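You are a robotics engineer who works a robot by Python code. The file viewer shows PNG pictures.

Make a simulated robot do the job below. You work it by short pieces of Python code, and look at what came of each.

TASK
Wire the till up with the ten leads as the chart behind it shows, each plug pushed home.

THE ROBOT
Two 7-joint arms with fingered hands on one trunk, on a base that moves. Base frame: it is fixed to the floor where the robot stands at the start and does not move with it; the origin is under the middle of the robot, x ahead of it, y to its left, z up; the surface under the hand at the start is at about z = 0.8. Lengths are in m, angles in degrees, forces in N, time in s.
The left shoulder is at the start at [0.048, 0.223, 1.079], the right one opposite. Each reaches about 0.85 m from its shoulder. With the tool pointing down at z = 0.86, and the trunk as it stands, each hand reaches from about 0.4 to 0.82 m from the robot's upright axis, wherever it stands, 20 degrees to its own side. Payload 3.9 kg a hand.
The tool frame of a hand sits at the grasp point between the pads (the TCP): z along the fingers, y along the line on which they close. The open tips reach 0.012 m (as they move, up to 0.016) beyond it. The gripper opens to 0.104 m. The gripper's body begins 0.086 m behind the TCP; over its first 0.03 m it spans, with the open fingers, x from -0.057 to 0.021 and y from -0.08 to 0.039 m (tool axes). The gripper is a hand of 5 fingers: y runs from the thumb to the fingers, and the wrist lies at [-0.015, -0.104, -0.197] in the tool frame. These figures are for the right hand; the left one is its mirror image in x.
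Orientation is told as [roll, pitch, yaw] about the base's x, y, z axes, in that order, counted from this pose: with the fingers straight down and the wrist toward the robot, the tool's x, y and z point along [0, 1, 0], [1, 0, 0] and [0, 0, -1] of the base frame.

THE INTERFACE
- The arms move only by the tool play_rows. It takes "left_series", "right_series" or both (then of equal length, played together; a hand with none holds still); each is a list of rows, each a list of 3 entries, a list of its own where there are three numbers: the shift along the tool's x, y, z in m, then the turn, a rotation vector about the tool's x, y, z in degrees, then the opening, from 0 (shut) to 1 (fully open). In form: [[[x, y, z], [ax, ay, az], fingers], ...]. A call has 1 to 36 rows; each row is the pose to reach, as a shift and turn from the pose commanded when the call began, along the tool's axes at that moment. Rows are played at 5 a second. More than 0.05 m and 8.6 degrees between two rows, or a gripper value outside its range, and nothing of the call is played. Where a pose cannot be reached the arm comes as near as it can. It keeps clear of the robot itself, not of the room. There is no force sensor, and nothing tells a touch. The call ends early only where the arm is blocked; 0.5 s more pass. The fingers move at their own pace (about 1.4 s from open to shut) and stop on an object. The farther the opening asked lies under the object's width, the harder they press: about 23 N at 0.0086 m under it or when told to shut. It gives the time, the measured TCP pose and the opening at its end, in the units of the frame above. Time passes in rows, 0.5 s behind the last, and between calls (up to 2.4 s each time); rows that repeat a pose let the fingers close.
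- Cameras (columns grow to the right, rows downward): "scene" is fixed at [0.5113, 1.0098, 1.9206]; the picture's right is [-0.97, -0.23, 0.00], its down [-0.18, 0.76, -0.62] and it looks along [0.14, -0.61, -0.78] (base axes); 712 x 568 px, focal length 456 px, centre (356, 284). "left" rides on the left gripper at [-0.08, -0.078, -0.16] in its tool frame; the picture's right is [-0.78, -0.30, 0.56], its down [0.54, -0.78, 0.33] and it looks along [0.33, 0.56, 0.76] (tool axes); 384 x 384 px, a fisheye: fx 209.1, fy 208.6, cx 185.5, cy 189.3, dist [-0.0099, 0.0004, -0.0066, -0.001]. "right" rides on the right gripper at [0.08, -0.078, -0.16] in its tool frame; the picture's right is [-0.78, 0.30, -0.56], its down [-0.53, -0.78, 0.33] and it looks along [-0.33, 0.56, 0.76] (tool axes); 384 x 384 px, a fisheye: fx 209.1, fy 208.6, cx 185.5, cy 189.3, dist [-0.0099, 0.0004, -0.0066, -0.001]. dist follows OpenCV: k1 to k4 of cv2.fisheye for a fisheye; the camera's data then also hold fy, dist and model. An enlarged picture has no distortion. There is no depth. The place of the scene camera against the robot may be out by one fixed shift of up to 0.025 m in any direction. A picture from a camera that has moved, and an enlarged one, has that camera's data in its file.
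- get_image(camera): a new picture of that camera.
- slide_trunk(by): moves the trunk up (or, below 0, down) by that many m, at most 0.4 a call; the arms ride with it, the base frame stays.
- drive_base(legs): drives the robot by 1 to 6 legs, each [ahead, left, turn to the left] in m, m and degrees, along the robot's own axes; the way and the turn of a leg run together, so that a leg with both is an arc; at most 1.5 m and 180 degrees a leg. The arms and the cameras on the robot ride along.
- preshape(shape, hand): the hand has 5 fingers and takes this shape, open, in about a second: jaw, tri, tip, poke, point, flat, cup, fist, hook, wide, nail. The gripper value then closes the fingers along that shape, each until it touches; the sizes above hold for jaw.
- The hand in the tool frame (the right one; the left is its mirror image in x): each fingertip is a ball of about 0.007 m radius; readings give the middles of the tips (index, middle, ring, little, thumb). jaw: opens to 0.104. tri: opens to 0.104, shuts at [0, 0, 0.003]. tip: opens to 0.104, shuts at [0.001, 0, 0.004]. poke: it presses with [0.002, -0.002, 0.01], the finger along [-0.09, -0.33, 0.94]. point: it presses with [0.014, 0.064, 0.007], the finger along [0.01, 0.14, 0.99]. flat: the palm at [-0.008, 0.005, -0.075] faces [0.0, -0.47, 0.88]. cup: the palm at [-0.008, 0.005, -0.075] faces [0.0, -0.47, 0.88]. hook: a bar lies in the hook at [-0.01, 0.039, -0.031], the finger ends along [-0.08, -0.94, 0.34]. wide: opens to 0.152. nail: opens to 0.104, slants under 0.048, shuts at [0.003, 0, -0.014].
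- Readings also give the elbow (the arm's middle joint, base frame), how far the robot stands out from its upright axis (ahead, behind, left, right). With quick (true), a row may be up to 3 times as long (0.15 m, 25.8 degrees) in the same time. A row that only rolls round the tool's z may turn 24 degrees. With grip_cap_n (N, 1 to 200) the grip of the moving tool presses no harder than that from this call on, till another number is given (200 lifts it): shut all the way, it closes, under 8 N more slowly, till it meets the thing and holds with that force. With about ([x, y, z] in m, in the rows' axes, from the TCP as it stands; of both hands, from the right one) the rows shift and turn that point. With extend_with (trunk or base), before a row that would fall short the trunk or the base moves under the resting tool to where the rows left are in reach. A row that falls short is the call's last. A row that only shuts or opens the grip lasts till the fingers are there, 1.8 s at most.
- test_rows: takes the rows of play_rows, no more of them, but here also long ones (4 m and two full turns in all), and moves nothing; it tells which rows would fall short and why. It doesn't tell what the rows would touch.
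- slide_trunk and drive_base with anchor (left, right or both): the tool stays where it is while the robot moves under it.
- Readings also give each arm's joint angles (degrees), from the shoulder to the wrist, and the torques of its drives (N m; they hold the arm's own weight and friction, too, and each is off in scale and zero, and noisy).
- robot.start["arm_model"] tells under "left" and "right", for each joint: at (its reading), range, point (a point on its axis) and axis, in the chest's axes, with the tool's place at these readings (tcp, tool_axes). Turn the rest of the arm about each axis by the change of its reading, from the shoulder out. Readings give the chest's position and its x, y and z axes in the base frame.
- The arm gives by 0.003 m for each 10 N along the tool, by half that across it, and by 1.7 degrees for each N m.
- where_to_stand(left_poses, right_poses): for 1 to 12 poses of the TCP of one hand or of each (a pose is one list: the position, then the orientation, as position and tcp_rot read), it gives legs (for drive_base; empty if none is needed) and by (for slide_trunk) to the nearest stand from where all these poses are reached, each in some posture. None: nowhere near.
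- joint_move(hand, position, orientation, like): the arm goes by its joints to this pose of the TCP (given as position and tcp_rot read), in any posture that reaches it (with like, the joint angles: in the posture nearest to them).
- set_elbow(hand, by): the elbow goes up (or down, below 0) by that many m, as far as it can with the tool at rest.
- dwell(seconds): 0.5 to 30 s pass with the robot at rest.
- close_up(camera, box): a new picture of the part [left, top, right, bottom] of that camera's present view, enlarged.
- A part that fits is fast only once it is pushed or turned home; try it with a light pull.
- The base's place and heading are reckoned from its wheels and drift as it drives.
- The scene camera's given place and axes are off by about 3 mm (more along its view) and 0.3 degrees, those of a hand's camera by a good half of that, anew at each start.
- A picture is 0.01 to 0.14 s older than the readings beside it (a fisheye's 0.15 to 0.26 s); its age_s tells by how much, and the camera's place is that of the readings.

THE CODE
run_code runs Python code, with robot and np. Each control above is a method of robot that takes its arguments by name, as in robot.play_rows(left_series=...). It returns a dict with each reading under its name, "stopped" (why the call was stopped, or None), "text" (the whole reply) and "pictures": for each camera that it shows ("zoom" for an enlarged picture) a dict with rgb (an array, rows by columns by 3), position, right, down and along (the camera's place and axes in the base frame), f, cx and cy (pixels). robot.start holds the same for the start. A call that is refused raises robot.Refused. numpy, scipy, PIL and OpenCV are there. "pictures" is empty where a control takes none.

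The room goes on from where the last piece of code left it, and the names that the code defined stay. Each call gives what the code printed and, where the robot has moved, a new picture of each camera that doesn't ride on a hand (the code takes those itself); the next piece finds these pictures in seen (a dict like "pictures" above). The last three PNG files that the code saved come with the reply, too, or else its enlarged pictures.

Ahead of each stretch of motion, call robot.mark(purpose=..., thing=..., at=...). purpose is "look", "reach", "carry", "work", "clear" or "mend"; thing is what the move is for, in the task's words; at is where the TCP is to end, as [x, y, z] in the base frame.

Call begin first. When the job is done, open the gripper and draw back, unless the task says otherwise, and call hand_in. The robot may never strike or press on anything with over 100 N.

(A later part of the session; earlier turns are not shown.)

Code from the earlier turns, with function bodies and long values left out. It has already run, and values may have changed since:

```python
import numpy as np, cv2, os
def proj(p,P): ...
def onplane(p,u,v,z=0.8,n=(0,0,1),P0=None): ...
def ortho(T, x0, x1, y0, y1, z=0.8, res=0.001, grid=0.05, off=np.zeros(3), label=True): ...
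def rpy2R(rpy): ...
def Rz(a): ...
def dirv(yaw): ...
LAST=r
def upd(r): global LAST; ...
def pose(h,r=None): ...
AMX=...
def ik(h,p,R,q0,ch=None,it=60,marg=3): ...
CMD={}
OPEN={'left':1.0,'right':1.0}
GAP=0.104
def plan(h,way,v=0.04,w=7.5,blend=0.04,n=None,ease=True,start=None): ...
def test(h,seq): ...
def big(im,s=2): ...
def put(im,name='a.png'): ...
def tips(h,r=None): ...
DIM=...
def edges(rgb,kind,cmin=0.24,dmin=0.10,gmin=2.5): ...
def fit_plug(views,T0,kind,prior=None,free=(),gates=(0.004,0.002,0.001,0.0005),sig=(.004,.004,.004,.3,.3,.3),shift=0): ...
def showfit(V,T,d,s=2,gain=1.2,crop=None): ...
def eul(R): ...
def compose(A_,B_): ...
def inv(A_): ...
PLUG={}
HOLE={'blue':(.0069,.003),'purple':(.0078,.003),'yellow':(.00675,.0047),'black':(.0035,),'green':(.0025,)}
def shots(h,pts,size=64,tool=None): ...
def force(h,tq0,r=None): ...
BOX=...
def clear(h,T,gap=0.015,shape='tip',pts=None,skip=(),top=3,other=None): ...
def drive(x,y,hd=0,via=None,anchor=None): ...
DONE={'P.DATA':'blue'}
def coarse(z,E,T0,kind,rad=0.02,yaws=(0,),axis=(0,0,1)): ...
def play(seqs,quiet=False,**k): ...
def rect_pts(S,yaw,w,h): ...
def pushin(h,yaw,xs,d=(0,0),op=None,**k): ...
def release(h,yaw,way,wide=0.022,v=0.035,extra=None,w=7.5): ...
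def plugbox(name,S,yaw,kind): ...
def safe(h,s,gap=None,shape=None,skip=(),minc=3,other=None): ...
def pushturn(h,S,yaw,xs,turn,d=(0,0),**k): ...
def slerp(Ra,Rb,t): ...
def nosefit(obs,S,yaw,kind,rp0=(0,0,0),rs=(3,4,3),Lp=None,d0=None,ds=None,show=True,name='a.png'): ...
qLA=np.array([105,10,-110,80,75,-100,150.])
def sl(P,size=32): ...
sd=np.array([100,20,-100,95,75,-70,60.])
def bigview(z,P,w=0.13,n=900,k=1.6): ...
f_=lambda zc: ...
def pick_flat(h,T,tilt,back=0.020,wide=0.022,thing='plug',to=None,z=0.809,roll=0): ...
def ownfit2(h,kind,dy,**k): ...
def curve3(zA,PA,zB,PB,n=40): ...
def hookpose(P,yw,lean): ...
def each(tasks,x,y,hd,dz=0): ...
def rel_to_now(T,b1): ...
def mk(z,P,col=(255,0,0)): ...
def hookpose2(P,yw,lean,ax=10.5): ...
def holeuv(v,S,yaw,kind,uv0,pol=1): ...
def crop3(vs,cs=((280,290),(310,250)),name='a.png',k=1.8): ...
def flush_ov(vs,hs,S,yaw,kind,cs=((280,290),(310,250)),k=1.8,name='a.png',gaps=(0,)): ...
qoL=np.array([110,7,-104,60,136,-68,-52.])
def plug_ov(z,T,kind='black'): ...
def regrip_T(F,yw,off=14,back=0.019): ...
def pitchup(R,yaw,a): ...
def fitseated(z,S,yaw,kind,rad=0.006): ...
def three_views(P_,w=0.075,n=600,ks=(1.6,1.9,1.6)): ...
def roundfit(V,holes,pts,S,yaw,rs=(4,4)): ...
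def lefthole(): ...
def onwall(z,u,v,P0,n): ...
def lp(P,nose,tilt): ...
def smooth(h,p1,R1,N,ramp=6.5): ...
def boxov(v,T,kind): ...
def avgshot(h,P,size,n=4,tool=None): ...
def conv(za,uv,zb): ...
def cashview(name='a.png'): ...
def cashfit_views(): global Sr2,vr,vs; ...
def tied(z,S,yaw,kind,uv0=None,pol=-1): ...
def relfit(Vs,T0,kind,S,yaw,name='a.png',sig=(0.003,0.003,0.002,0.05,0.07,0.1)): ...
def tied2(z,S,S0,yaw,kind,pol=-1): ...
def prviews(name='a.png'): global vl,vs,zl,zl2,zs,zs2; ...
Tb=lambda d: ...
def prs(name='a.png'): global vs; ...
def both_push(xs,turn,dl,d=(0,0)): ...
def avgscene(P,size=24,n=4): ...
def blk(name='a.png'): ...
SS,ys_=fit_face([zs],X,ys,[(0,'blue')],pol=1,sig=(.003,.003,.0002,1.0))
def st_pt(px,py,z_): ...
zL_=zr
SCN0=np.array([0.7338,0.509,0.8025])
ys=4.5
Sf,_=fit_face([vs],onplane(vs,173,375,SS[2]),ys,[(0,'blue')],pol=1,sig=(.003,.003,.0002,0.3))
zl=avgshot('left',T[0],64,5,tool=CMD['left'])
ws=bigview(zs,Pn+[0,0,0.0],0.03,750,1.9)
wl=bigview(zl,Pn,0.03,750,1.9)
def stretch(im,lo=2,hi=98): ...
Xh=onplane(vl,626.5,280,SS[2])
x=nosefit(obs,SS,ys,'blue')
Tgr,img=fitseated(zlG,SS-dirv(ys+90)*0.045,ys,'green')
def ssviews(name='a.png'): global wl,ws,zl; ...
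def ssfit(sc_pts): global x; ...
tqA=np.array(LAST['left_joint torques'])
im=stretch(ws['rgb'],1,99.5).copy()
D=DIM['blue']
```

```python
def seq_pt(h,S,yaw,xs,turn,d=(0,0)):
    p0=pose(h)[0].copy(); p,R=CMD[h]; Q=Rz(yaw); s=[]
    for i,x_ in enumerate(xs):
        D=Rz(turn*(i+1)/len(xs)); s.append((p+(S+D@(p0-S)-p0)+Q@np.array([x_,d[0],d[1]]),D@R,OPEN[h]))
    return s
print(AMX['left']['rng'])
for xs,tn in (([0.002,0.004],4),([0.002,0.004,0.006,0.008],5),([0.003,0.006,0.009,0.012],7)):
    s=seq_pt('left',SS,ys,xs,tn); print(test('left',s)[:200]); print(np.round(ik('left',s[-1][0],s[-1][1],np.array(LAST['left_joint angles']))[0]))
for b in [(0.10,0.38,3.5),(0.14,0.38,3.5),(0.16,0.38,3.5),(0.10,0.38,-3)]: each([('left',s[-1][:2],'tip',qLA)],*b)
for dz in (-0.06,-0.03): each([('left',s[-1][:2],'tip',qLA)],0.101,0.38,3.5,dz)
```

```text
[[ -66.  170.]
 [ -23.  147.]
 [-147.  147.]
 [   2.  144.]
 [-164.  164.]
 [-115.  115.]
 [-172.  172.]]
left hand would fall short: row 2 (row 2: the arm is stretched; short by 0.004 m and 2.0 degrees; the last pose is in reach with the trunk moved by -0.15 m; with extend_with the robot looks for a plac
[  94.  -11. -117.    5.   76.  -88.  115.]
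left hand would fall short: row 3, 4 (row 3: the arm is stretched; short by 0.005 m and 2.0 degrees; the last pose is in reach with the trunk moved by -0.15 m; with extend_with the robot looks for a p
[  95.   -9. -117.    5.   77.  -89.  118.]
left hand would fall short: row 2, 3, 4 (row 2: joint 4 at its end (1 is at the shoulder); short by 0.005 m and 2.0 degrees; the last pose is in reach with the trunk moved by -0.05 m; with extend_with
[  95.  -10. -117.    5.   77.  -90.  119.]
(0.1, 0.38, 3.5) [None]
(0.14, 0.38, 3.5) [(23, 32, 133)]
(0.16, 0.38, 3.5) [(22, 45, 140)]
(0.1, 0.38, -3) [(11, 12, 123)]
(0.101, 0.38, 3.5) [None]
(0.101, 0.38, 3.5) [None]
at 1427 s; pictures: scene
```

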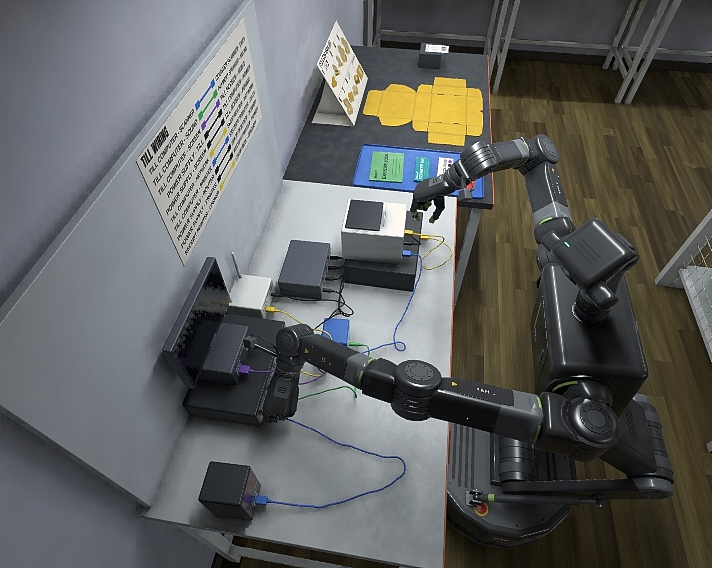

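```python
pushin('left',ys,[-0.0005,-0.001],d=(-0.002,0.0))
print('total',np.round(Rz(-ys)@force('left',tqA),1))
ssviews('b.png'); pb=pose('left')
b=LAST['robot x, y, heading']; r=drive(b[0]+0.055,b[1]+0.003,b[2],anchor='both')
print(np.round(Rz(-ys)@(pose('left')[0]-pb[0])*1000,1),LAST['left_joint angles'],LAST['left_tcp_rot'],LAST['left_finger_gap'],LAST['left_fingertips'][0],LAST['left_fingertips'][4])
ssviews()
```

```text
force [-1.  -0.9  0.4] moved mm [ 1.2 -3.2 -0.7] lag mm [-1.1 -0.9  0.1] tips [-0.0004, 0.013, 0.0042] [0.0001, -0.0144, 0.0017]
total [ 5.2 -1.1 -0.8]
base [0.1575, 0.3783, 3.6] None
[-1.1  1.7 -0.5] [102.8, 13.1, -110.4, 57.9, 69.2, -96.9, 140.9] [-12.8, -1.8, 95.8] 0.0128 [-0.0004, 0.013, 0.0042] [0.0001, -0.0144, 0.0017]
at 1430 s; pictures: scene, b.png, a.png
```

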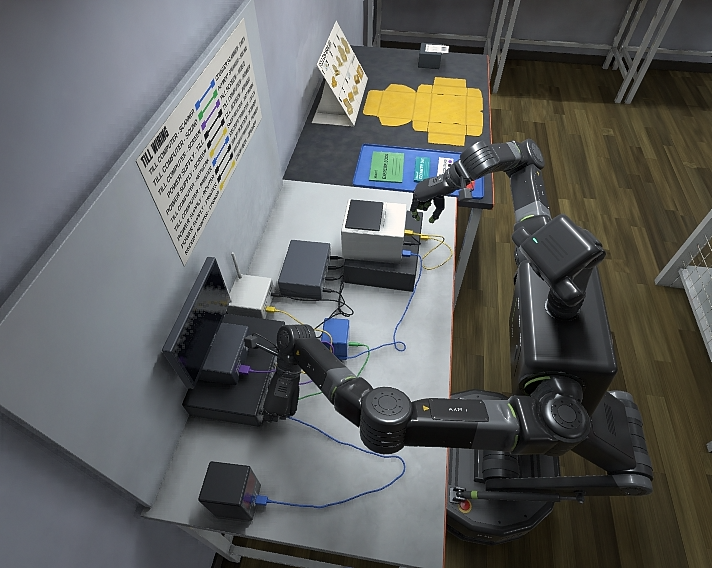

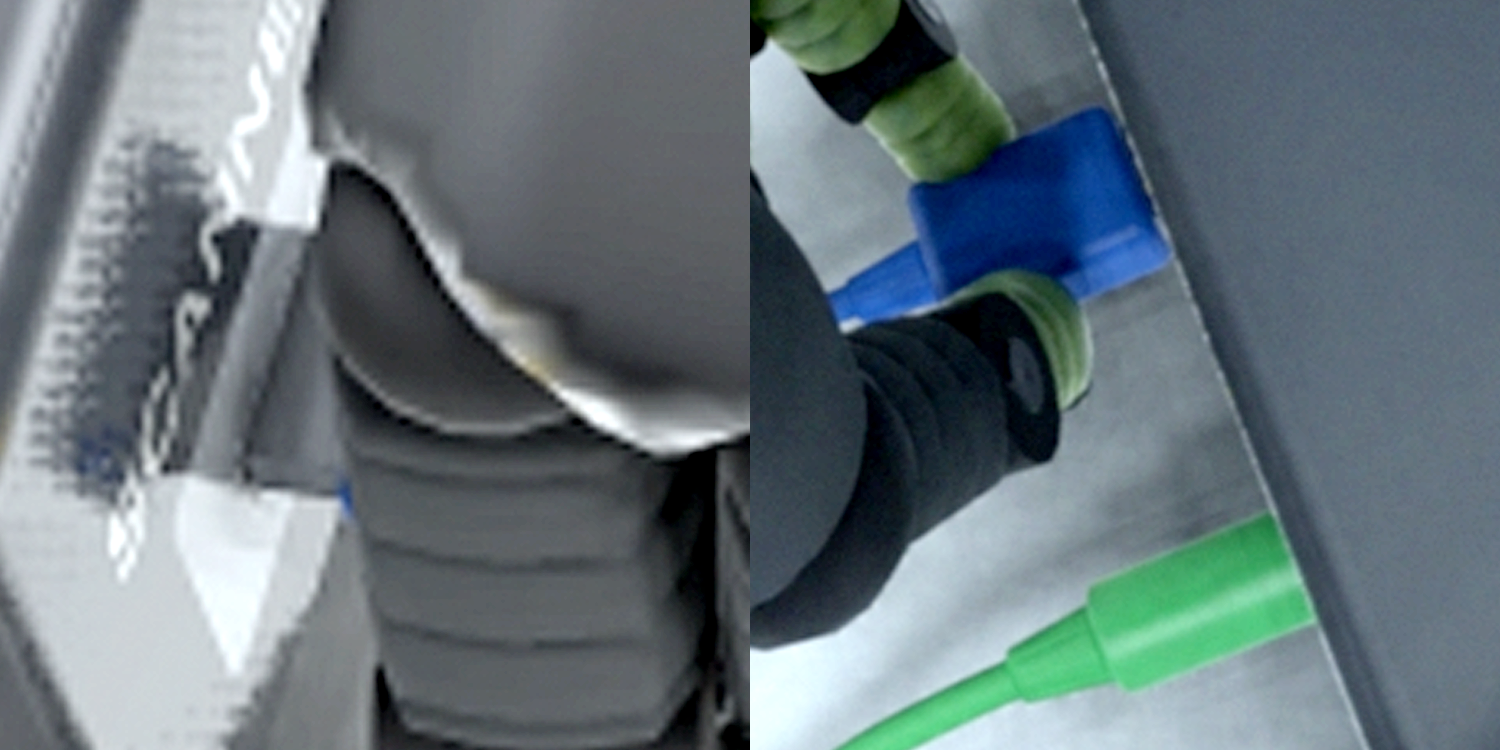

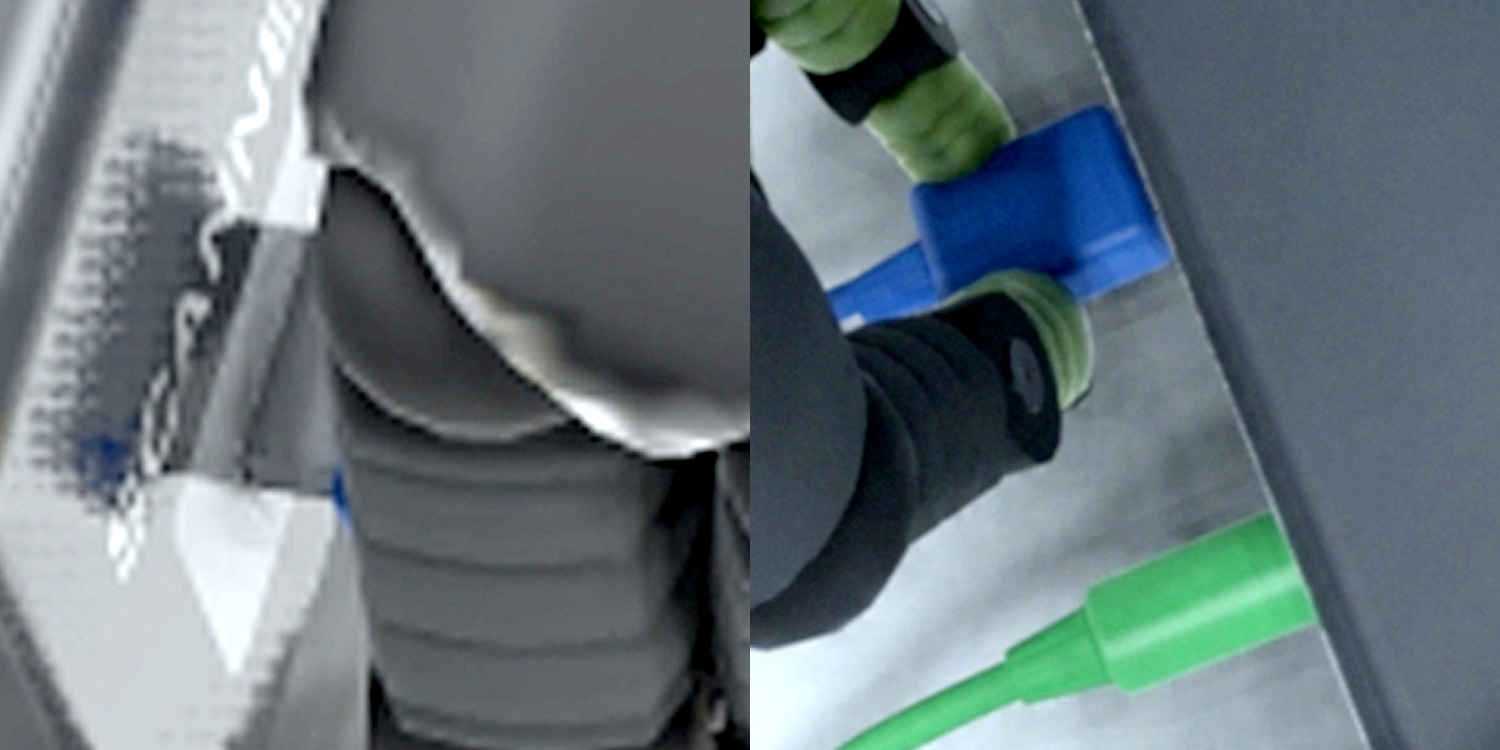

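```python
tqB=np.array(LAST['left_joint torques'])
pushturn('left',SS,ys,[0.002,0.004,0.0055,0.007],3.0)
ssviews()
```

```text
force [ 6.6 -1.6 -1.5] moved mm [ 3.3 -0.3  1.2] lag mm [-5.7  1.9  0.8] tips [-0.0004, 0.013, 0.0042] [0.0012, -0.0136, 0.0026]
at 1431 s; pictures: scene, a.png
```

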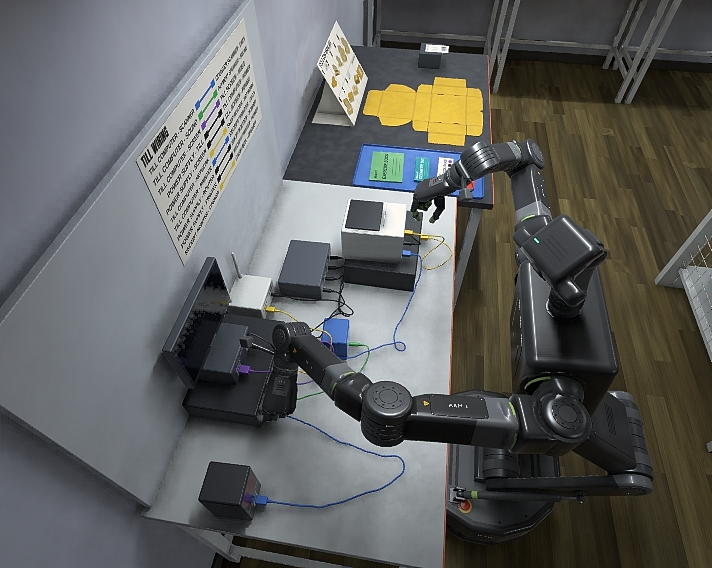

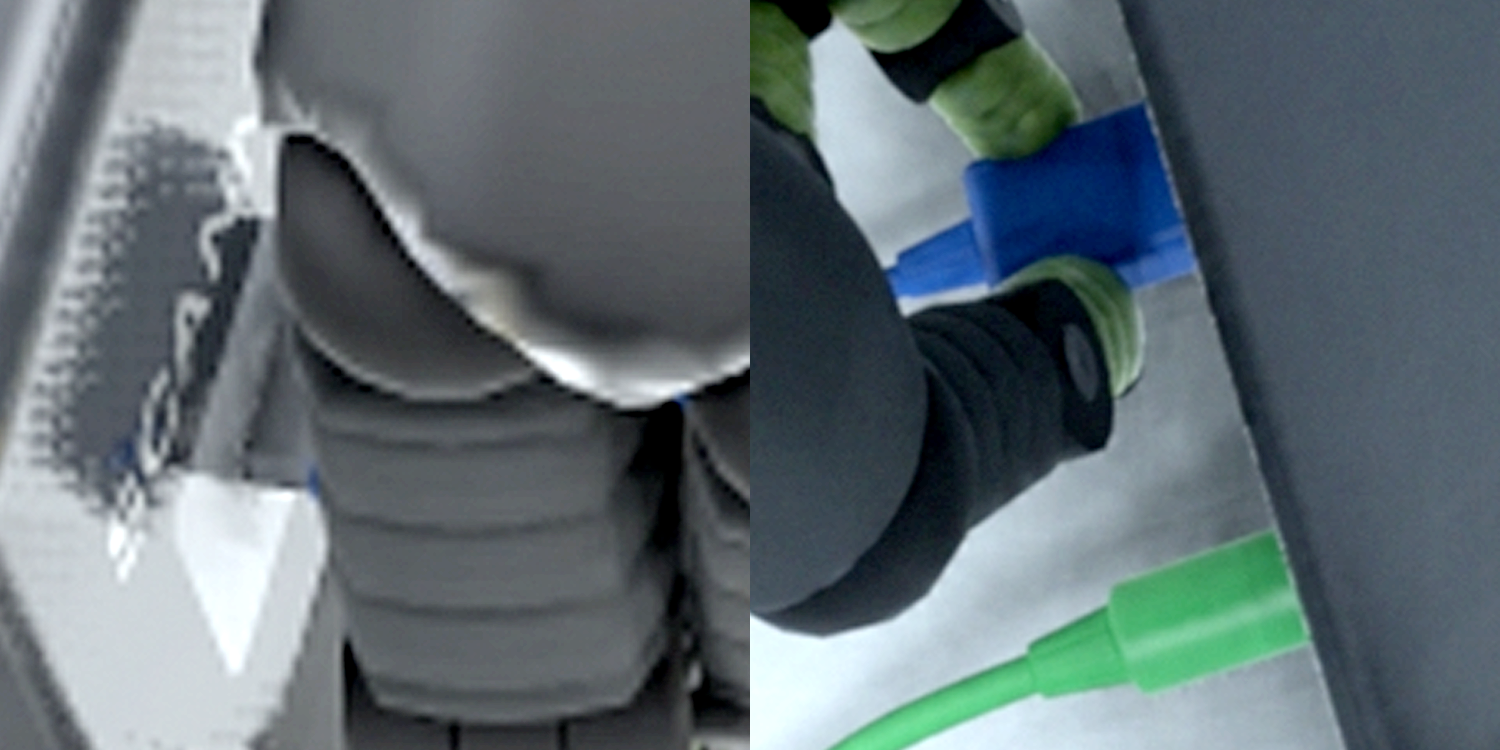

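```python
pushturn('left',SS,ys,[0.0015,0.003,0.004],1.0)
print('since drive',np.round(Rz(-ys)@force('left',tqB),1),LAST['left_joint angles']); ssviews()
```

```text
force [ 1.4  1.  -0.6] moved mm [ 4.2 -0.6  0.1] lag mm [-5.5  1.6  0.9] tips [-0.0004, 0.013, 0.0042] [0.0012, -0.0136, 0.0026]
since drive [ 8.1 -0.6 -2. ] [101.3, 9.2, -109.8, 49.5, 69.7, -98.2, 139.8]
at 1432 s; pictures: scene, a.png
```

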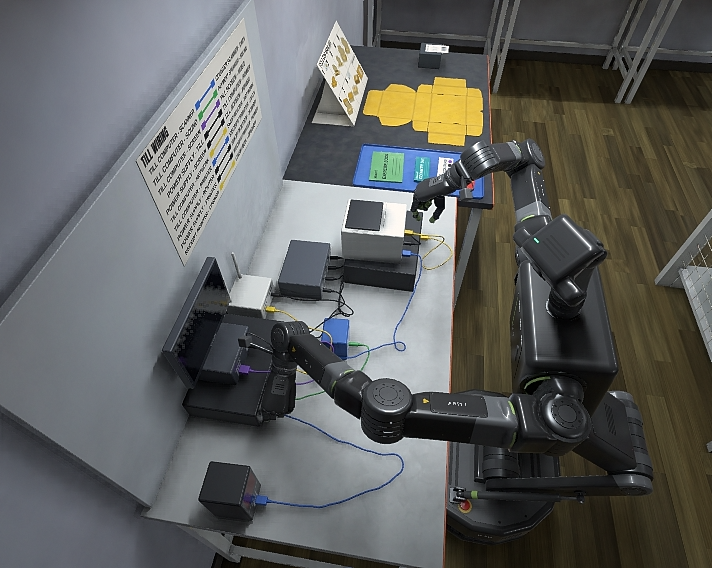

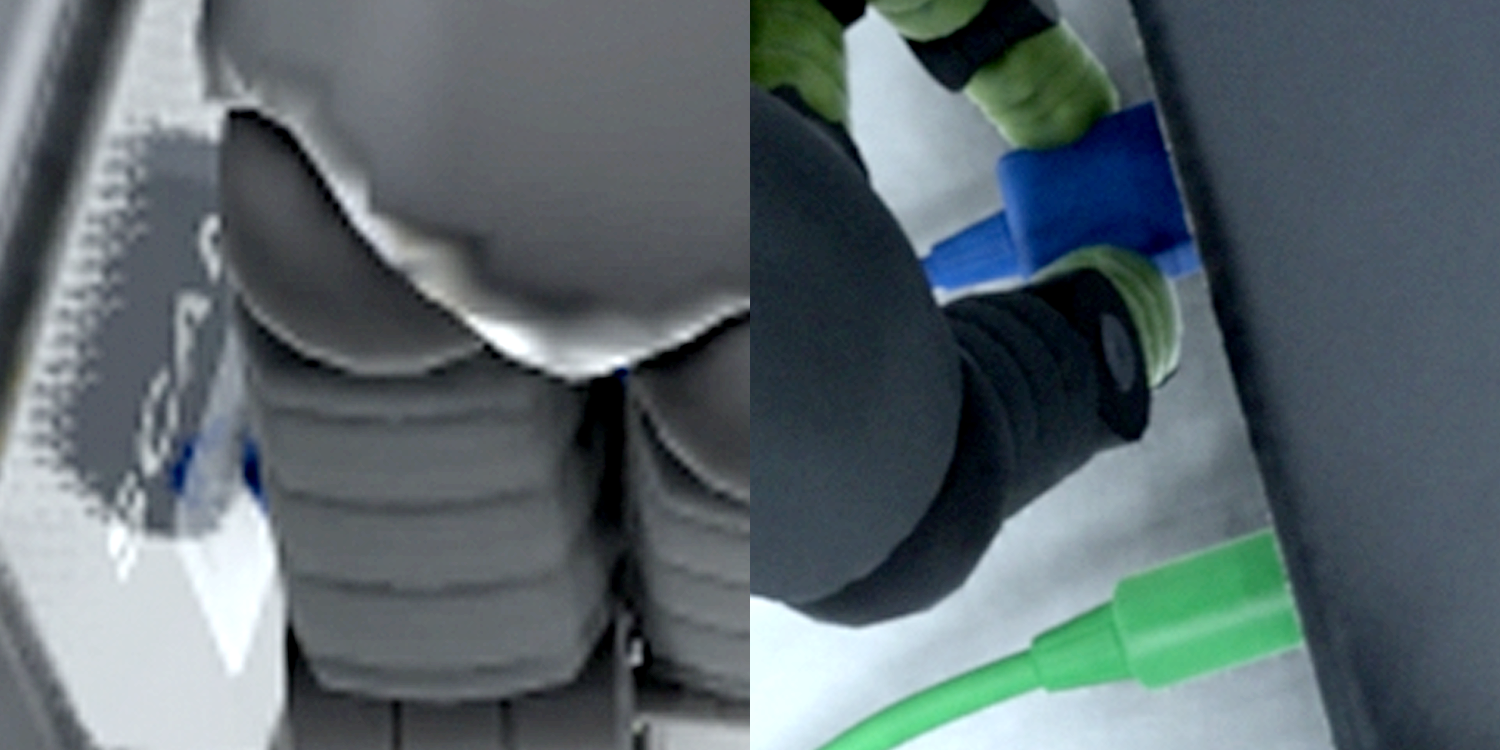

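```python
w_old=(stretch(ws['rgb'],1,99.5),stretch(wl['rgb'],1,99.5))
pushturn('left',SS,ys,[0.0013,0.0025],0.5)
print('since drive',np.round(Rz(-ys)@force('left',tqB),1),LAST['left_joint angles']); ssviews('b.png')
```

```text
force [ 2.9 -0.7  1.8] moved mm [ 1.8 -0.5 -1.2] lag mm [-6.2  1.3 -0.3] tips [-0.0002, 0.0128, 0.0042] [0.0025, -0.013, 0.0026]
since drive [10.8 -1.3 -0.1] [100.9, 8.2, -109.6, 47.2, 69.9, -98.4, 139.0]
at 1433 s; pictures: scene, b.png
```

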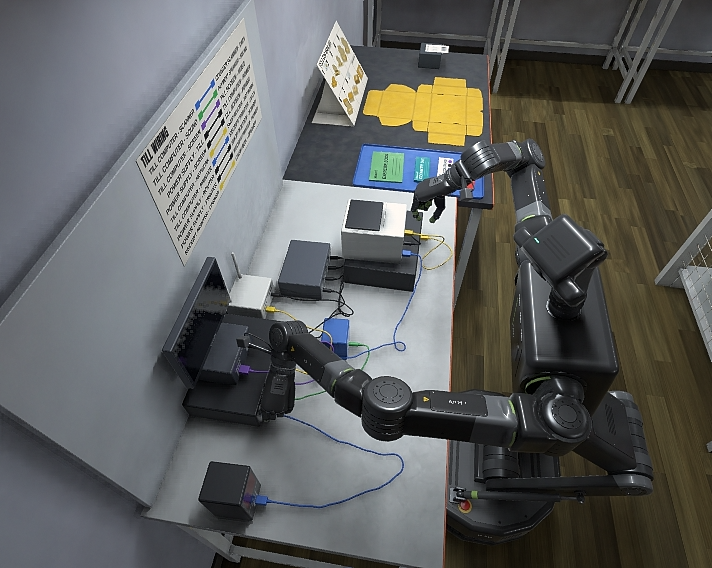

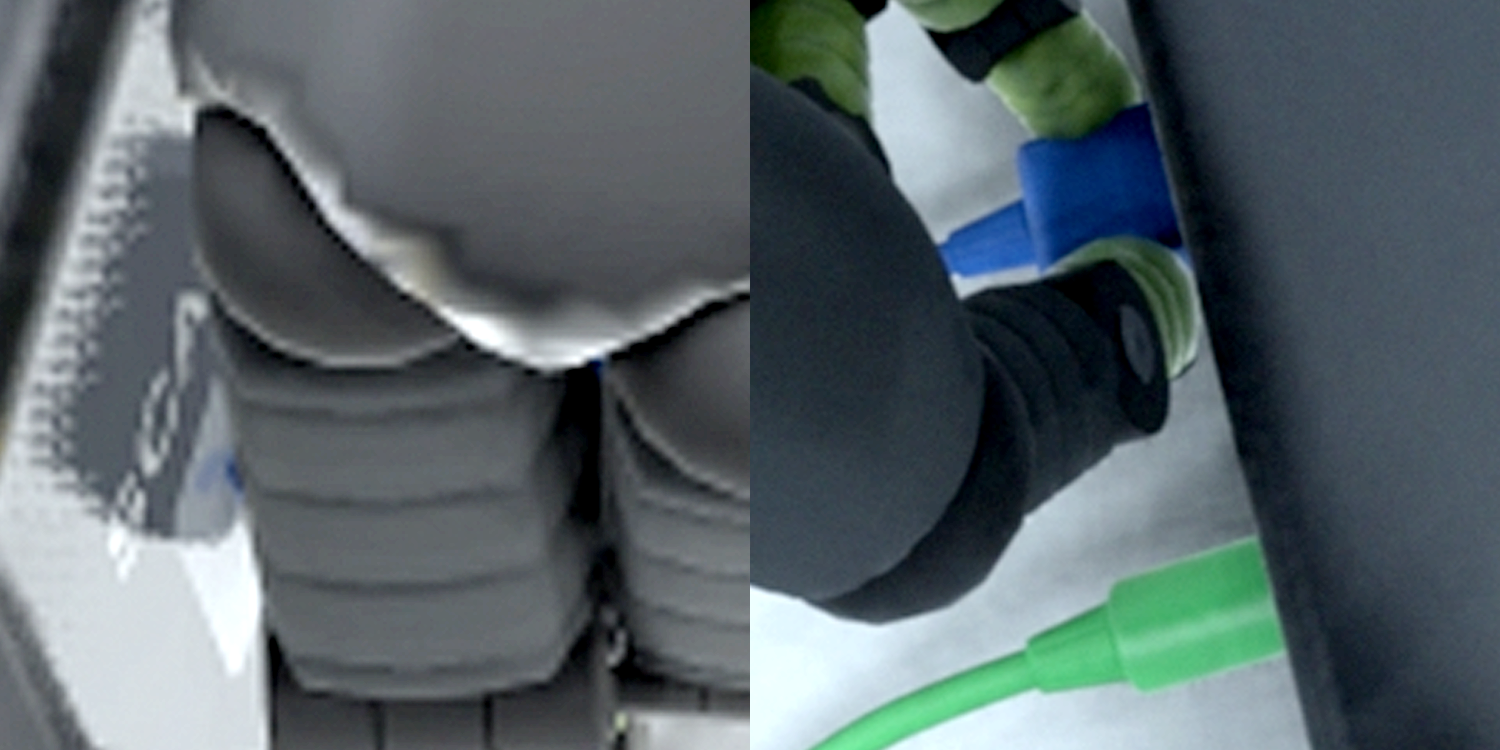

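```python
def reardepth():
    zl=avgshot('left',SS-dirv(ys)*0.03-dirv(ys+90)*0.02,128,4,tool=CMD['left']); zl['rgb']=zl['rgb'].astype(np.uint8)
    im=ortho([zl],0.775,0.835,0.565,0.65,z=0.8257+0.003,res=0.0001,grid=0.005); 
    Q=Rz(ys); xs=np.arange(0.005,-0.055,-0.0001); ysx=np.arange(0.02,-0.06,-0.0001); Y,X=np.meshgrid(ysx,xs)
    P=SS+X[...,None]*Q[:,0]+Y[...,None]*Q[:,1]; uv=proj(zl,P); im=cv2.remap(zl['rgb'],uv[...,0].astype(np.float32),uv[...,1].astype(np.float32),cv2.INTER_CUBIC)
    im=stretch(im,1,99.5).copy()
    for r_ in range(0,600,50): cv2.line(im,(0,r_),(800,r_),(255,255,0),1)
    return im
im0=reardepth(); put(im0,'a.png')
```

```text
at 1433 s; pictures: a.png
```

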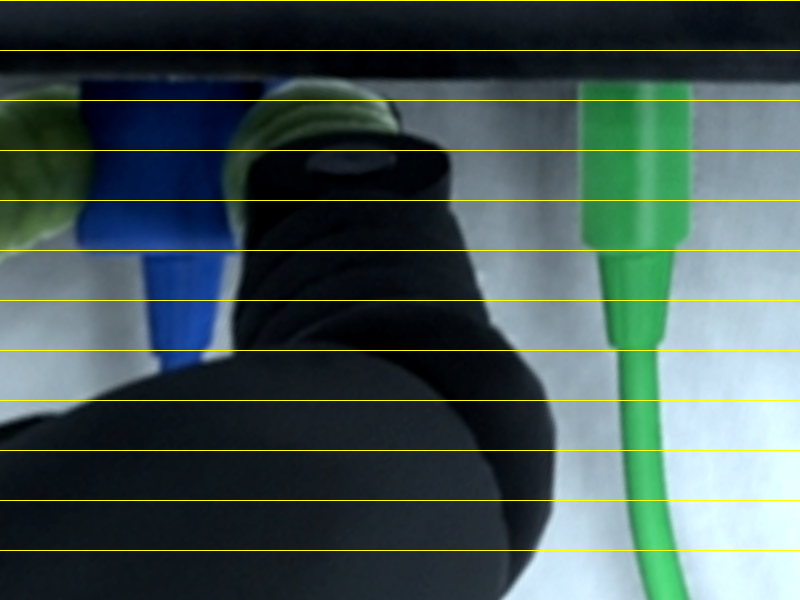

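```python
DONE['PC.SCANNER']='blue'; plugbox('pcscan',SS,ys,'blue')
zs=sl(np.array([0.80,0.83,0.86]),110); put(zs['rgb'],'a.png'); zSC=zs
tgt=SCN0+[-0.027,0.032,0]; print(SCN0,tgt,BOX['scanner'])
cp=np.array([0.811,0.833,0.921])
for hy in (-86,4,94):
    tasks=[('left',(cp,rpy2R([0,0,hy])),'jaw',qLA if hy>50 else qoL if hy<-50 else sd),('left',(np.r_[tgt[:2],0.921],rpy2R([0,0,hy+14])),'jaw',qLA if hy>50 else qoL if hy<-50 else sd)]
    print(hy)
    for b in [tuple(LAST['robot x, y, heading']),(0.157,0.5,-5),(0.15,0.6,-15)]: each(tasks,*b)
```

```text
[0.7346 0.519  0.8025] [0.7076 0.551  0.8025] ((np.float64(0.7688336283712164), np.float64(0.8672019050917641)), 3.8, 0.09, 0.077, 0.8, 0.943)
-86
(0.1571, 0.3783, 3.6) [None, (40, 81, -41)]
(0.157, 0.5, -5) [None, (40, 90, -23)]
(0.15, 0.6, -15) [(32, 52, -73), (40, 92, -8)]
4
(0.1571, 0.3783, 3.6) [(40, 58, 11), (37, 103, 86)]
(0.157, 0.5, -5) [(40, 82, 38), (33, 102, 101)]
(0.15, 0.6, -15) [(40, 94, 54), (32, 97, 109)]
94
(0.1571, 0.3783, 3.6) [(18, 20, 91), (12, 62, 148)]
(0.157, 0.5, -5) [(17, 52, 117), (10, 57, 154)]
(0.15, 0.6, -15) [(13, 63, 130), (5, 47, 159)]
at 1433 s; pictures: a.png
```

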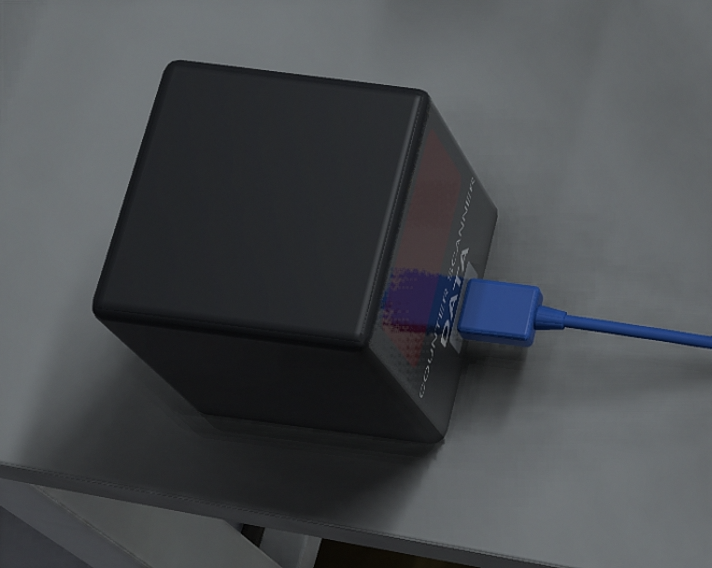

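```python
fl=onplane(zSC,444,445,0.8025); fr=onplane(zSC,499,212,0.8025); print(fl,fr,np.linalg.norm(fl-fr),np.degrees(np.arctan2(*(fl-fr)[[1,0]]))-90)
for z_ in (0.932,0.936,0.94):
    C=[onplane(zSC,*q,z_) for q in [(365,352),(431,89),(169,58),(90,313)]]; print(z_,[np.round(c_[:2],4) for c_ in C],[round(float(np.linalg.norm(C[i]-C[i-1])),4) for i in range(4)])
```

```text
[0.7669 0.8619 0.8025] [0.7753 0.786  0.8025] 0.07636332625852903 6.319867679956118
0.932 [array([0.7686, 0.8617]), array([0.7777, 0.7828]), array([0.8652, 0.793 ]), array([0.8564, 0.8707])] [0.0883, 0.0795, 0.088, 0.0782]
0.936 [array([0.7675, 0.8624]), array([0.7766, 0.7837]), array([0.8637, 0.7939]), array([0.8549, 0.8713])] [0.0879, 0.0792, 0.0877, 0.0779]
0.94 [array([0.7664, 0.8631]), array([0.7754, 0.7847]), array([0.8622, 0.7949]), array([0.8534, 0.872 ])] [0.0875, 0.0789, 0.0873, 0.0776]
at 1433 s; pictures: none, as the robot has not moved
```

```python
CS=np.array([0.8155,0.828,0.0]); yS=6.3
BOX['scanner']=((0.7675,0.8624),yS,0.0875,0.0785,0.8,0.937)
Rg=rpy2R([0,0,yS]); Gp=CS+dirv(yS+90)*(-0.006)+[0,0,0.917]
pa=pose('left')[0].copy(); R=CMD['left'][1]
sL=release('left',ys,[(pa+np.array([-0.04,0.01,0.11]),slerp(R,Rg,0.15),0.026/GAP,0.04),((0.785,0.74,0.995),slerp(R,Rg,0.7),0.026/GAP,0.04),(Gp+[0,0,0.07],Rg,0.026/GAP)],wide=0.026,v=0.035)
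safe('left',sL[2:],minc=1)
print(clear('left',(Gp,Rg),0.104,'jaw',top=4))
```

```text
left 16 rows; clear (6.1, 'pl_pcscan', 'thumb', 0) q [ 115.   45. -100.   55.   90.  -62.   14.] OK
[(8.1, 'scanner', 'thumb'), (106.0, 'table', 'index'), (117.1, 'wall', 'index'), (162.4, 'comp', 'index')]
at 1433 s; pictures: scene
```

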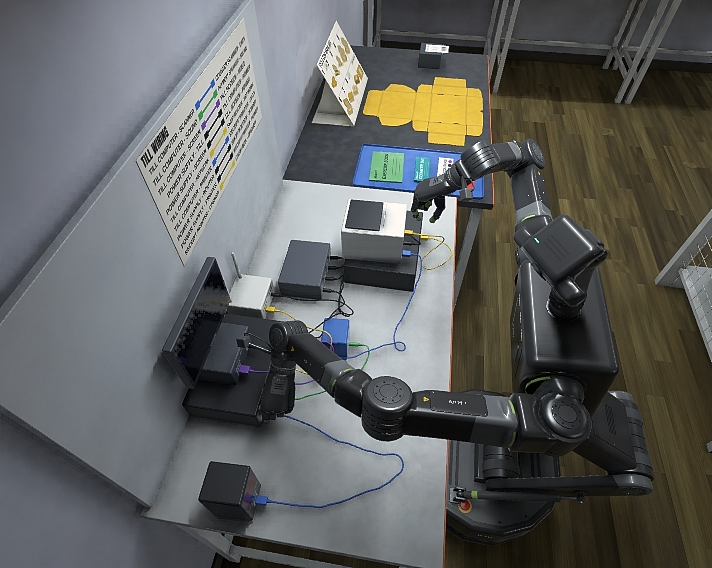

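```python
robot.mark(purpose='clear',thing='blue lead plug in the computer SCANNER',at=[float(v) for v in Gp+[0,0,0.07]])
play({'left':sL},quiet=True); print(LAST['stopped'])
robot.mark(purpose='reach',thing='counter scanner',at=[float(v) for v in Gp])
upd(robot.preshape(shape='jaw',hand='left')); OPEN['left']=1.0; print(LAST['left_fingertips'])
zs=avgscene(SS-dirv(ys)*0.015,24); Tq,imq=fitseated(zs,SS,ys,'blue'); print(Rz(-ys)@(Tq[0]-Sf)*1000,eul(Tq[1]))
put(bigview(zs,SS-dirv(ys)*0.012,0.06,700,1.8)['rgb'],'a.png')
zK=sl(np.array([0.70,0.53,0.84]),130); put(zK['rgb'],'b.png')
zl=shots('left',[np.r_[CS[:2],0.937]],size=200,tool=pose('left'))[0]; put(big(zl['rgb'],2),'c.png')
```

```text
None
[[-0.005, 0.0561, 0.0043], [0.0116, 0.0518, 0.0045], [0.0286, 0.0549, 0.0005], [0.0433, 0.0465, -0.0143], [0.0004, -0.0568, 0.0023]]
[-0.3415 -0.4081 -0.0159] [-0.6 -0.1  5.6]
at 1444 s; pictures: scene, a.png, b.png, c.png
```

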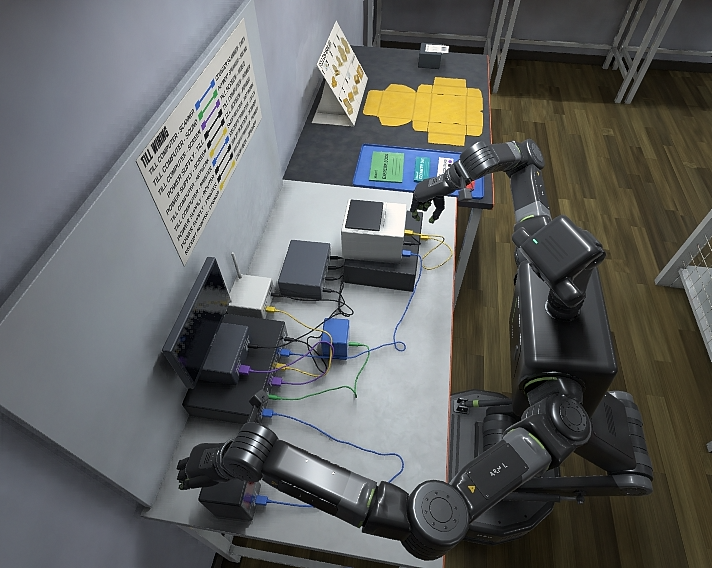

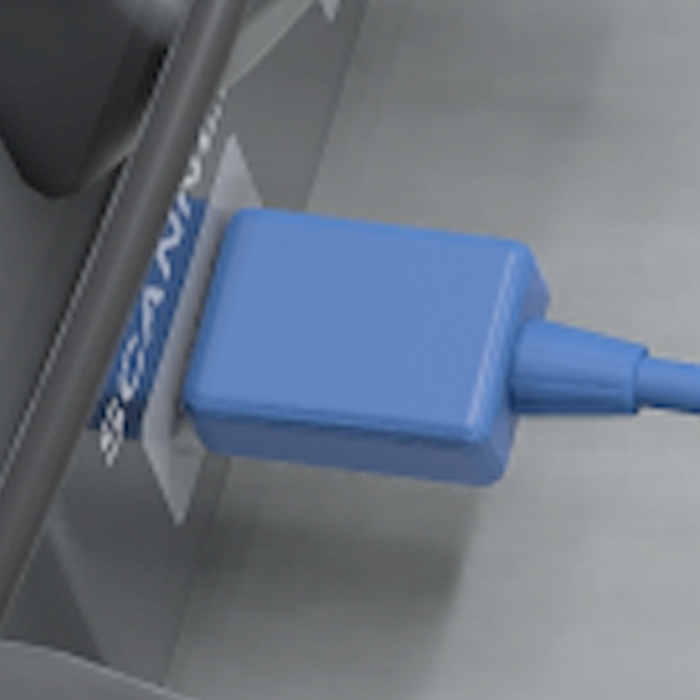

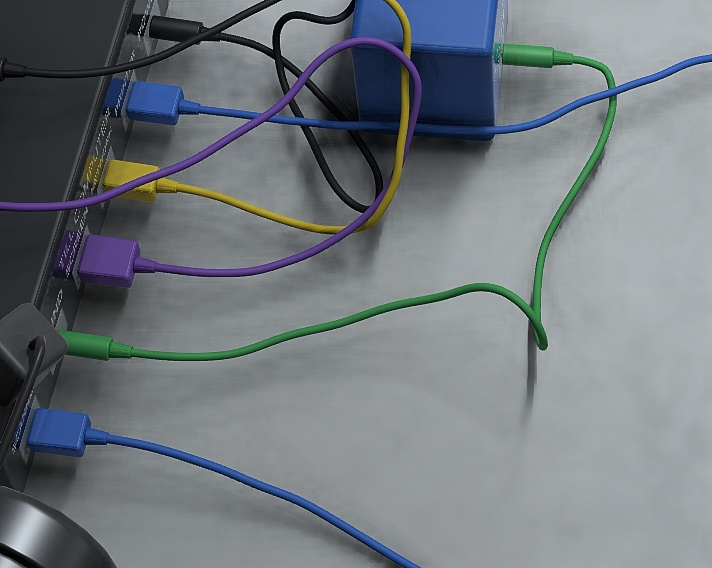

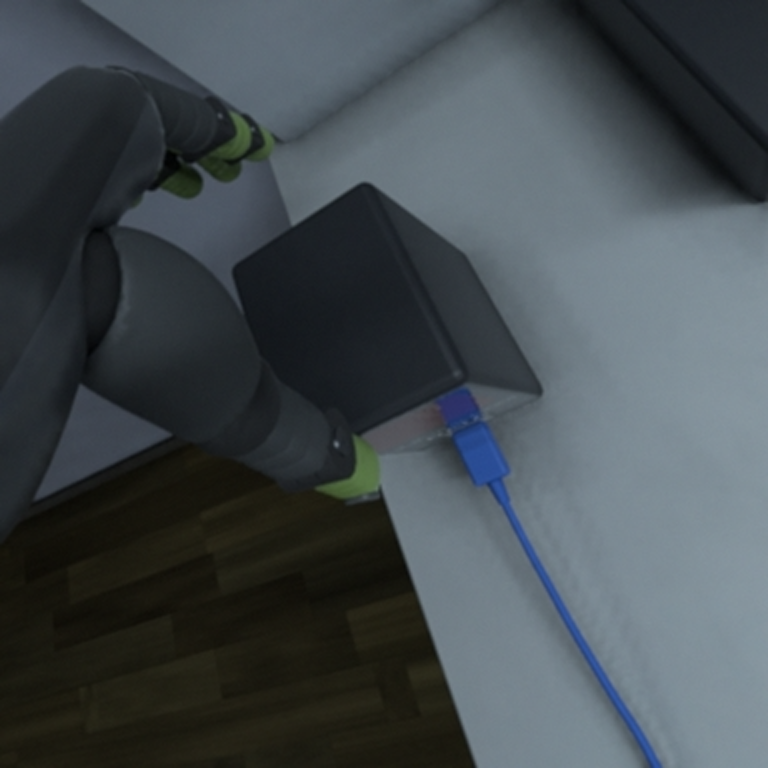

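```python
h2=lambda u,v:((u-0.5)/2,(v-0.5)/2)
for z_ in (0.934,0.937,0.94):
    C=[onplane(zl,*h2(*q),z_) for q in [(468,381),(365,180),(231,270)]]; print(z_,[np.round(c_[:2],4) for c_ in C],np.round((C[0]+C[2])/2,4),round(float(np.linalg.norm(C[0]-C[1])),4),round(float(np.linalg.norm(C[2]-C[1])),4),np.degrees(np.arctan2(*(C[1]-C[0])[[1,0]])))
print('bottom fr',onplane(zl,*h2(545,393),0.8025))
zLd=dict(zL_); zLd['position']=np.array(zL_['position'])+[0.0008,0.01,0]
print('purple upper'); curve3(zK,[(60,207),(130,186),(210,150),(280,105),(330,53),(370,41),(412,70),(416,120)],zLd,[h2(*q) for q in [(443,150),(441,190),(455,222),(490,248),(525,262),(545,256),(556,268),(555,330),(553,400),(548,425)]])
print('green'); curve3(zK,[(200,357),(260,346),(340,322),(420,298),(480,287),(525,305),(545,345)],zLd,[h2(*q) for q in [(463,355),(462,390),(470,440),(464,485),(445,507),(415,528),(400,560),(403,587),(418,600)]])
print('blue',[np.round(onplane(zK,*q,z_)[:2],3).tolist() for q,z_ in [((108,438),0.8257),((180,455),0.82),((250,482),0.812),((310,505),0.806),((410,565),0.804)]])
```

```text
0.934 [array([0.7729, 0.7892]), array([0.8631, 0.8001]), array([0.8527, 0.8786])] [0.8128 0.8339 0.934 ] 0.0908 0.0792 6.898583837928003
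0.937 [array([0.7726, 0.7884]), array([0.8615, 0.7992]), array([0.8512, 0.8766])] [0.8119 0.8325 0.937 ] 0.0896 0.0781 6.89858383792803
0.94 [array([0.7722, 0.7877]), array([0.8598, 0.7983]), array([0.8497, 0.8746])] [0.8109 0.8311 0.94  ] 0.0883 0.077 6.898583837927979
bottom fr [0.7733 0.7875 0.8025]
purple upper
(60, 207) [([0.8321, 0.5474, 0.8894], np.float64(0.0)), ([0.8469, 0.5255, 0.8381], np.float64(2.5))]
(130, 186) [([0.8056, 0.5276, 0.8849], np.float64(0.0)), ([0.8148, 0.5131, 0.8547], np.float64(0.0)), ([0.8184, 0.5074, 0.8429], np.float64(0.1))]
(210, 150) [([0.7756, 0.5018, 0.8885], np.float64(1.6)), ([0.7828, 0.4872, 0.8571], np.float64(0.1))]
(280, 105) [([0.747, 0.4794, 0.9039], np.float64(1.7)), ([0.7529, 0.4653, 0.8753], np.float64(0.2))]
(330, 53) [([0.7239, 0.4649, 0.9329], np.float64(0.0)), ([0.7311, 0.4477, 0.9026], np.float64(0.0)), ([0.7323, 0.4447, 0.8972], np.float64(0.0))]
(370, 41) [([0.71, 0.4493, 0.9248], np.float64(0.6)), ([0.7148, 0.4358, 0.9003], np.float64(0.1))]
(412, 70) [([0.6935, 0.44, 0.8888], np.float64(0.1))]
(416, 120) [([0.6884, 0.455, 0.8689], np.float64(0.1))]
green
(200, 357) [([0.763, 0.5754, 0.8223], np.float64(0.1))]
(260, 346) [([0.7374, 0.5636, 0.8224], np.float64(0.1))]
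(340, 322) [([0.7027, 0.5463, 0.8291], np.float64(0.0))]
(420, 298) [([0.6672, 0.5312, 0.8405], np.float64(0.0))]
(480, 287) [([0.6391, 0.5262, 0.8552], np.float64(0.1))]
(525, 305) [([0.6163, 0.5314, 0.8577], np.float64(0.1))]
(545, 345) []
blue [[0.791, 0.624], [0.758, 0.622], [0.724, 0.624], [0.696, 0.626], [0.644, 0.642]]
at 1444 s; pictures: none, as the robot has not moved
```

```python
CSh=np.array([0.8135,0.8325,0.0]); ySh=6.7; Rg=rpy2R([0,0,ySh]); Gp=CSh+dirv(ySh+90)*(-0.008)+[0,0,0.914]
lag=pose('left')[0]-CMD['left'][0]; print(lag); lag[2]=0
BOX['scanner']=(tuple((CSh+Rz(ySh)@np.array([-0.04375,0.039,0]))[:2]),ySh,0.0875,0.078,0.8,0.937)
s=plan('left',[(Gp-0.5*lag+[0,0,0.04],Rg,1.0,0.01),(Gp-0.5*lag,Rg,1.0)],v=0.02)
if safe('left',s,minc=4):
    tq0=np.array(LAST['left_joint torques']); play({'left':s},quiet=True)
    print([np.round(Rz(-ySh)@(t-CSh)*1000,1) for t in tips('left')],force('left',tq0))
    zl=shots('left',[np.r_[CS[:2],0.92]],size=220,tool=pose('left'))[0]; put(big(zl['rgb'],2),'a.png'); put(sl(np.r_[CS[:2],0.9],110)['rgb'],'b.png')
```

```text
[-0.0018 -0.0003 -0.0009]
left 6 rows; clear (7.0, 'scanner', 'thumb', 5) q [ 110.   48. -103.   61.   88.  -54.   18.] OK
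[array([ 59.5, -14.7, 915.1]), array([ 58.8,   2.1, 913.5]), array([ 60.1,  20. , 917.5]), array([ 56.4,  34.2, 936. ]), array([-59.8,  -8.8, 915.3])] [-2.9  0.1 -5. ]
at 1448 s; pictures: scene, a.png, b.png
```

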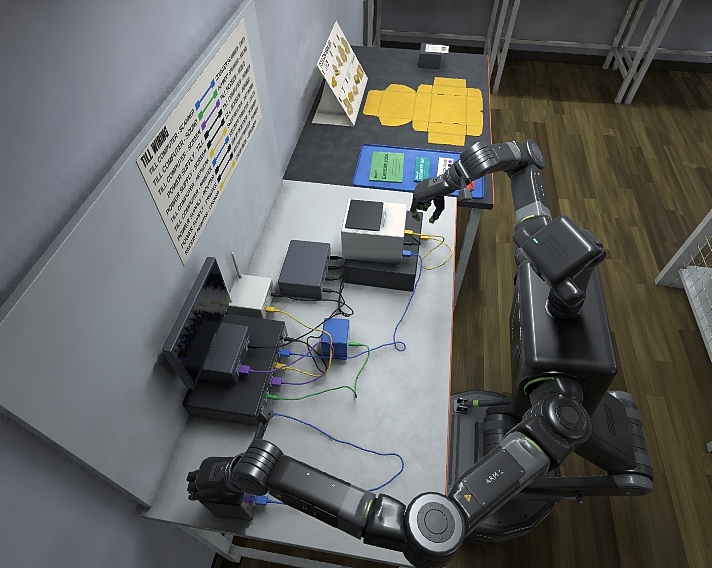

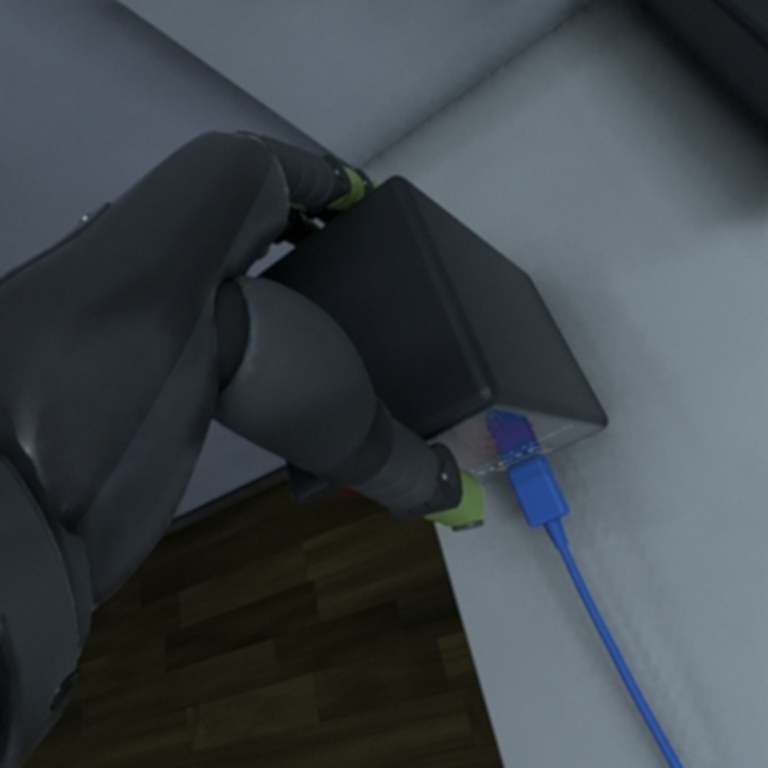

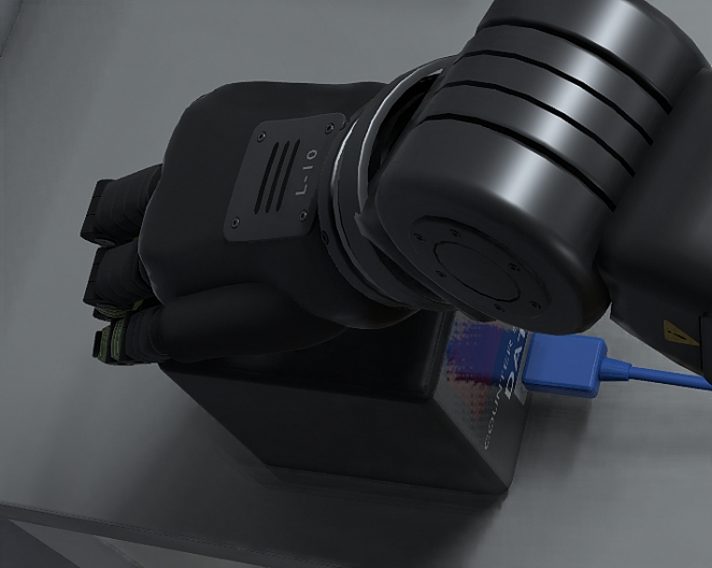

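```python
p,R=CMD['left']; o_c=0.066/GAP
yT=19.0; tgt=np.array([0.7076,0.551,0])+[0.0,0.004,0]   # hand frame
robot.mark(purpose='carry',thing='counter scanner (back to its place)',at=[float(tgt[0]),float(tgt[1]),0.915])
play({'left':[(p,R,o_c),(p,R,o_c)]},quiet=True,grip_cap_n=200)
print(LAST['left_finger_gap'],[np.round(Rz(-ySh)@(t-CSh)*1000,1) for t in tips('left')])
GR=compose(inv(CMD['left']),(CSh+[0,0,0.8025],Rz(ySh)))   # scanner's bottom centre in the tool
play({'left':[(p+[0,0,d],R,o_c) for d in (0.005,0.015,0.027,0.035)]},quiet=True)
print(LAST['left_finger_gap'],LAST['left_fingertips'],pose('left')[0]-CMD['left'][0])
zl=shots('left',[np.r_[CS[:2],0.95]],size=220,tool=CMD['left'])[0]
def scov(z,T,col=(255,0,0)):
    im=(255*(z['rgb']/255.)**0.6).astype(np.uint8).copy(); P=lambda X_:np.round(proj(z,X_)*8).astype(np.int32)
    C_=np.array([[T[0]+T[1]@np.array([a*0.04375,b*0.039,e*0.1345]) for a,b in [(1,1),(-1,1),(-1,-1),(1,-1)]] for e in (0,1)])
    for e in (0,1): cv2.polylines(im,[P(C_[e])],True,col,1,cv2.LINE_AA,3)
    for j in range(4): cv2.polylines(im,[P(C_[:,j])],False,col,1,cv2.LINE_AA,3)
    return im
Tsc=compose(CMD['left'],GR); put(big(scov(zl,Tsc),2),'a.png'); put(scov(sl(np.r_[CS[:2],0.92],110),Tsc),'b.png')
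```

```text
0.0903 [array([ 57.7, -13.8, 913.3]), array([ 49.6,   3.5, 911. ]), array([ 50.1,  21.1, 915.6]), array([ 52.5,  35.3, 933. ]), array([-53.3,  -8.9, 911.7])]
0.092 [[-0.0059, 0.0599, 0.0023], [0.0107, 0.049, 0.0045], [0.0276, 0.0486, -0.0003], [0.0428, 0.054, -0.0172], [0.0003, -0.0536, 0.0025]] [-0.0017  0.0011 -0.0007]
at 1450 s; pictures: scene, a.png, b.png
```

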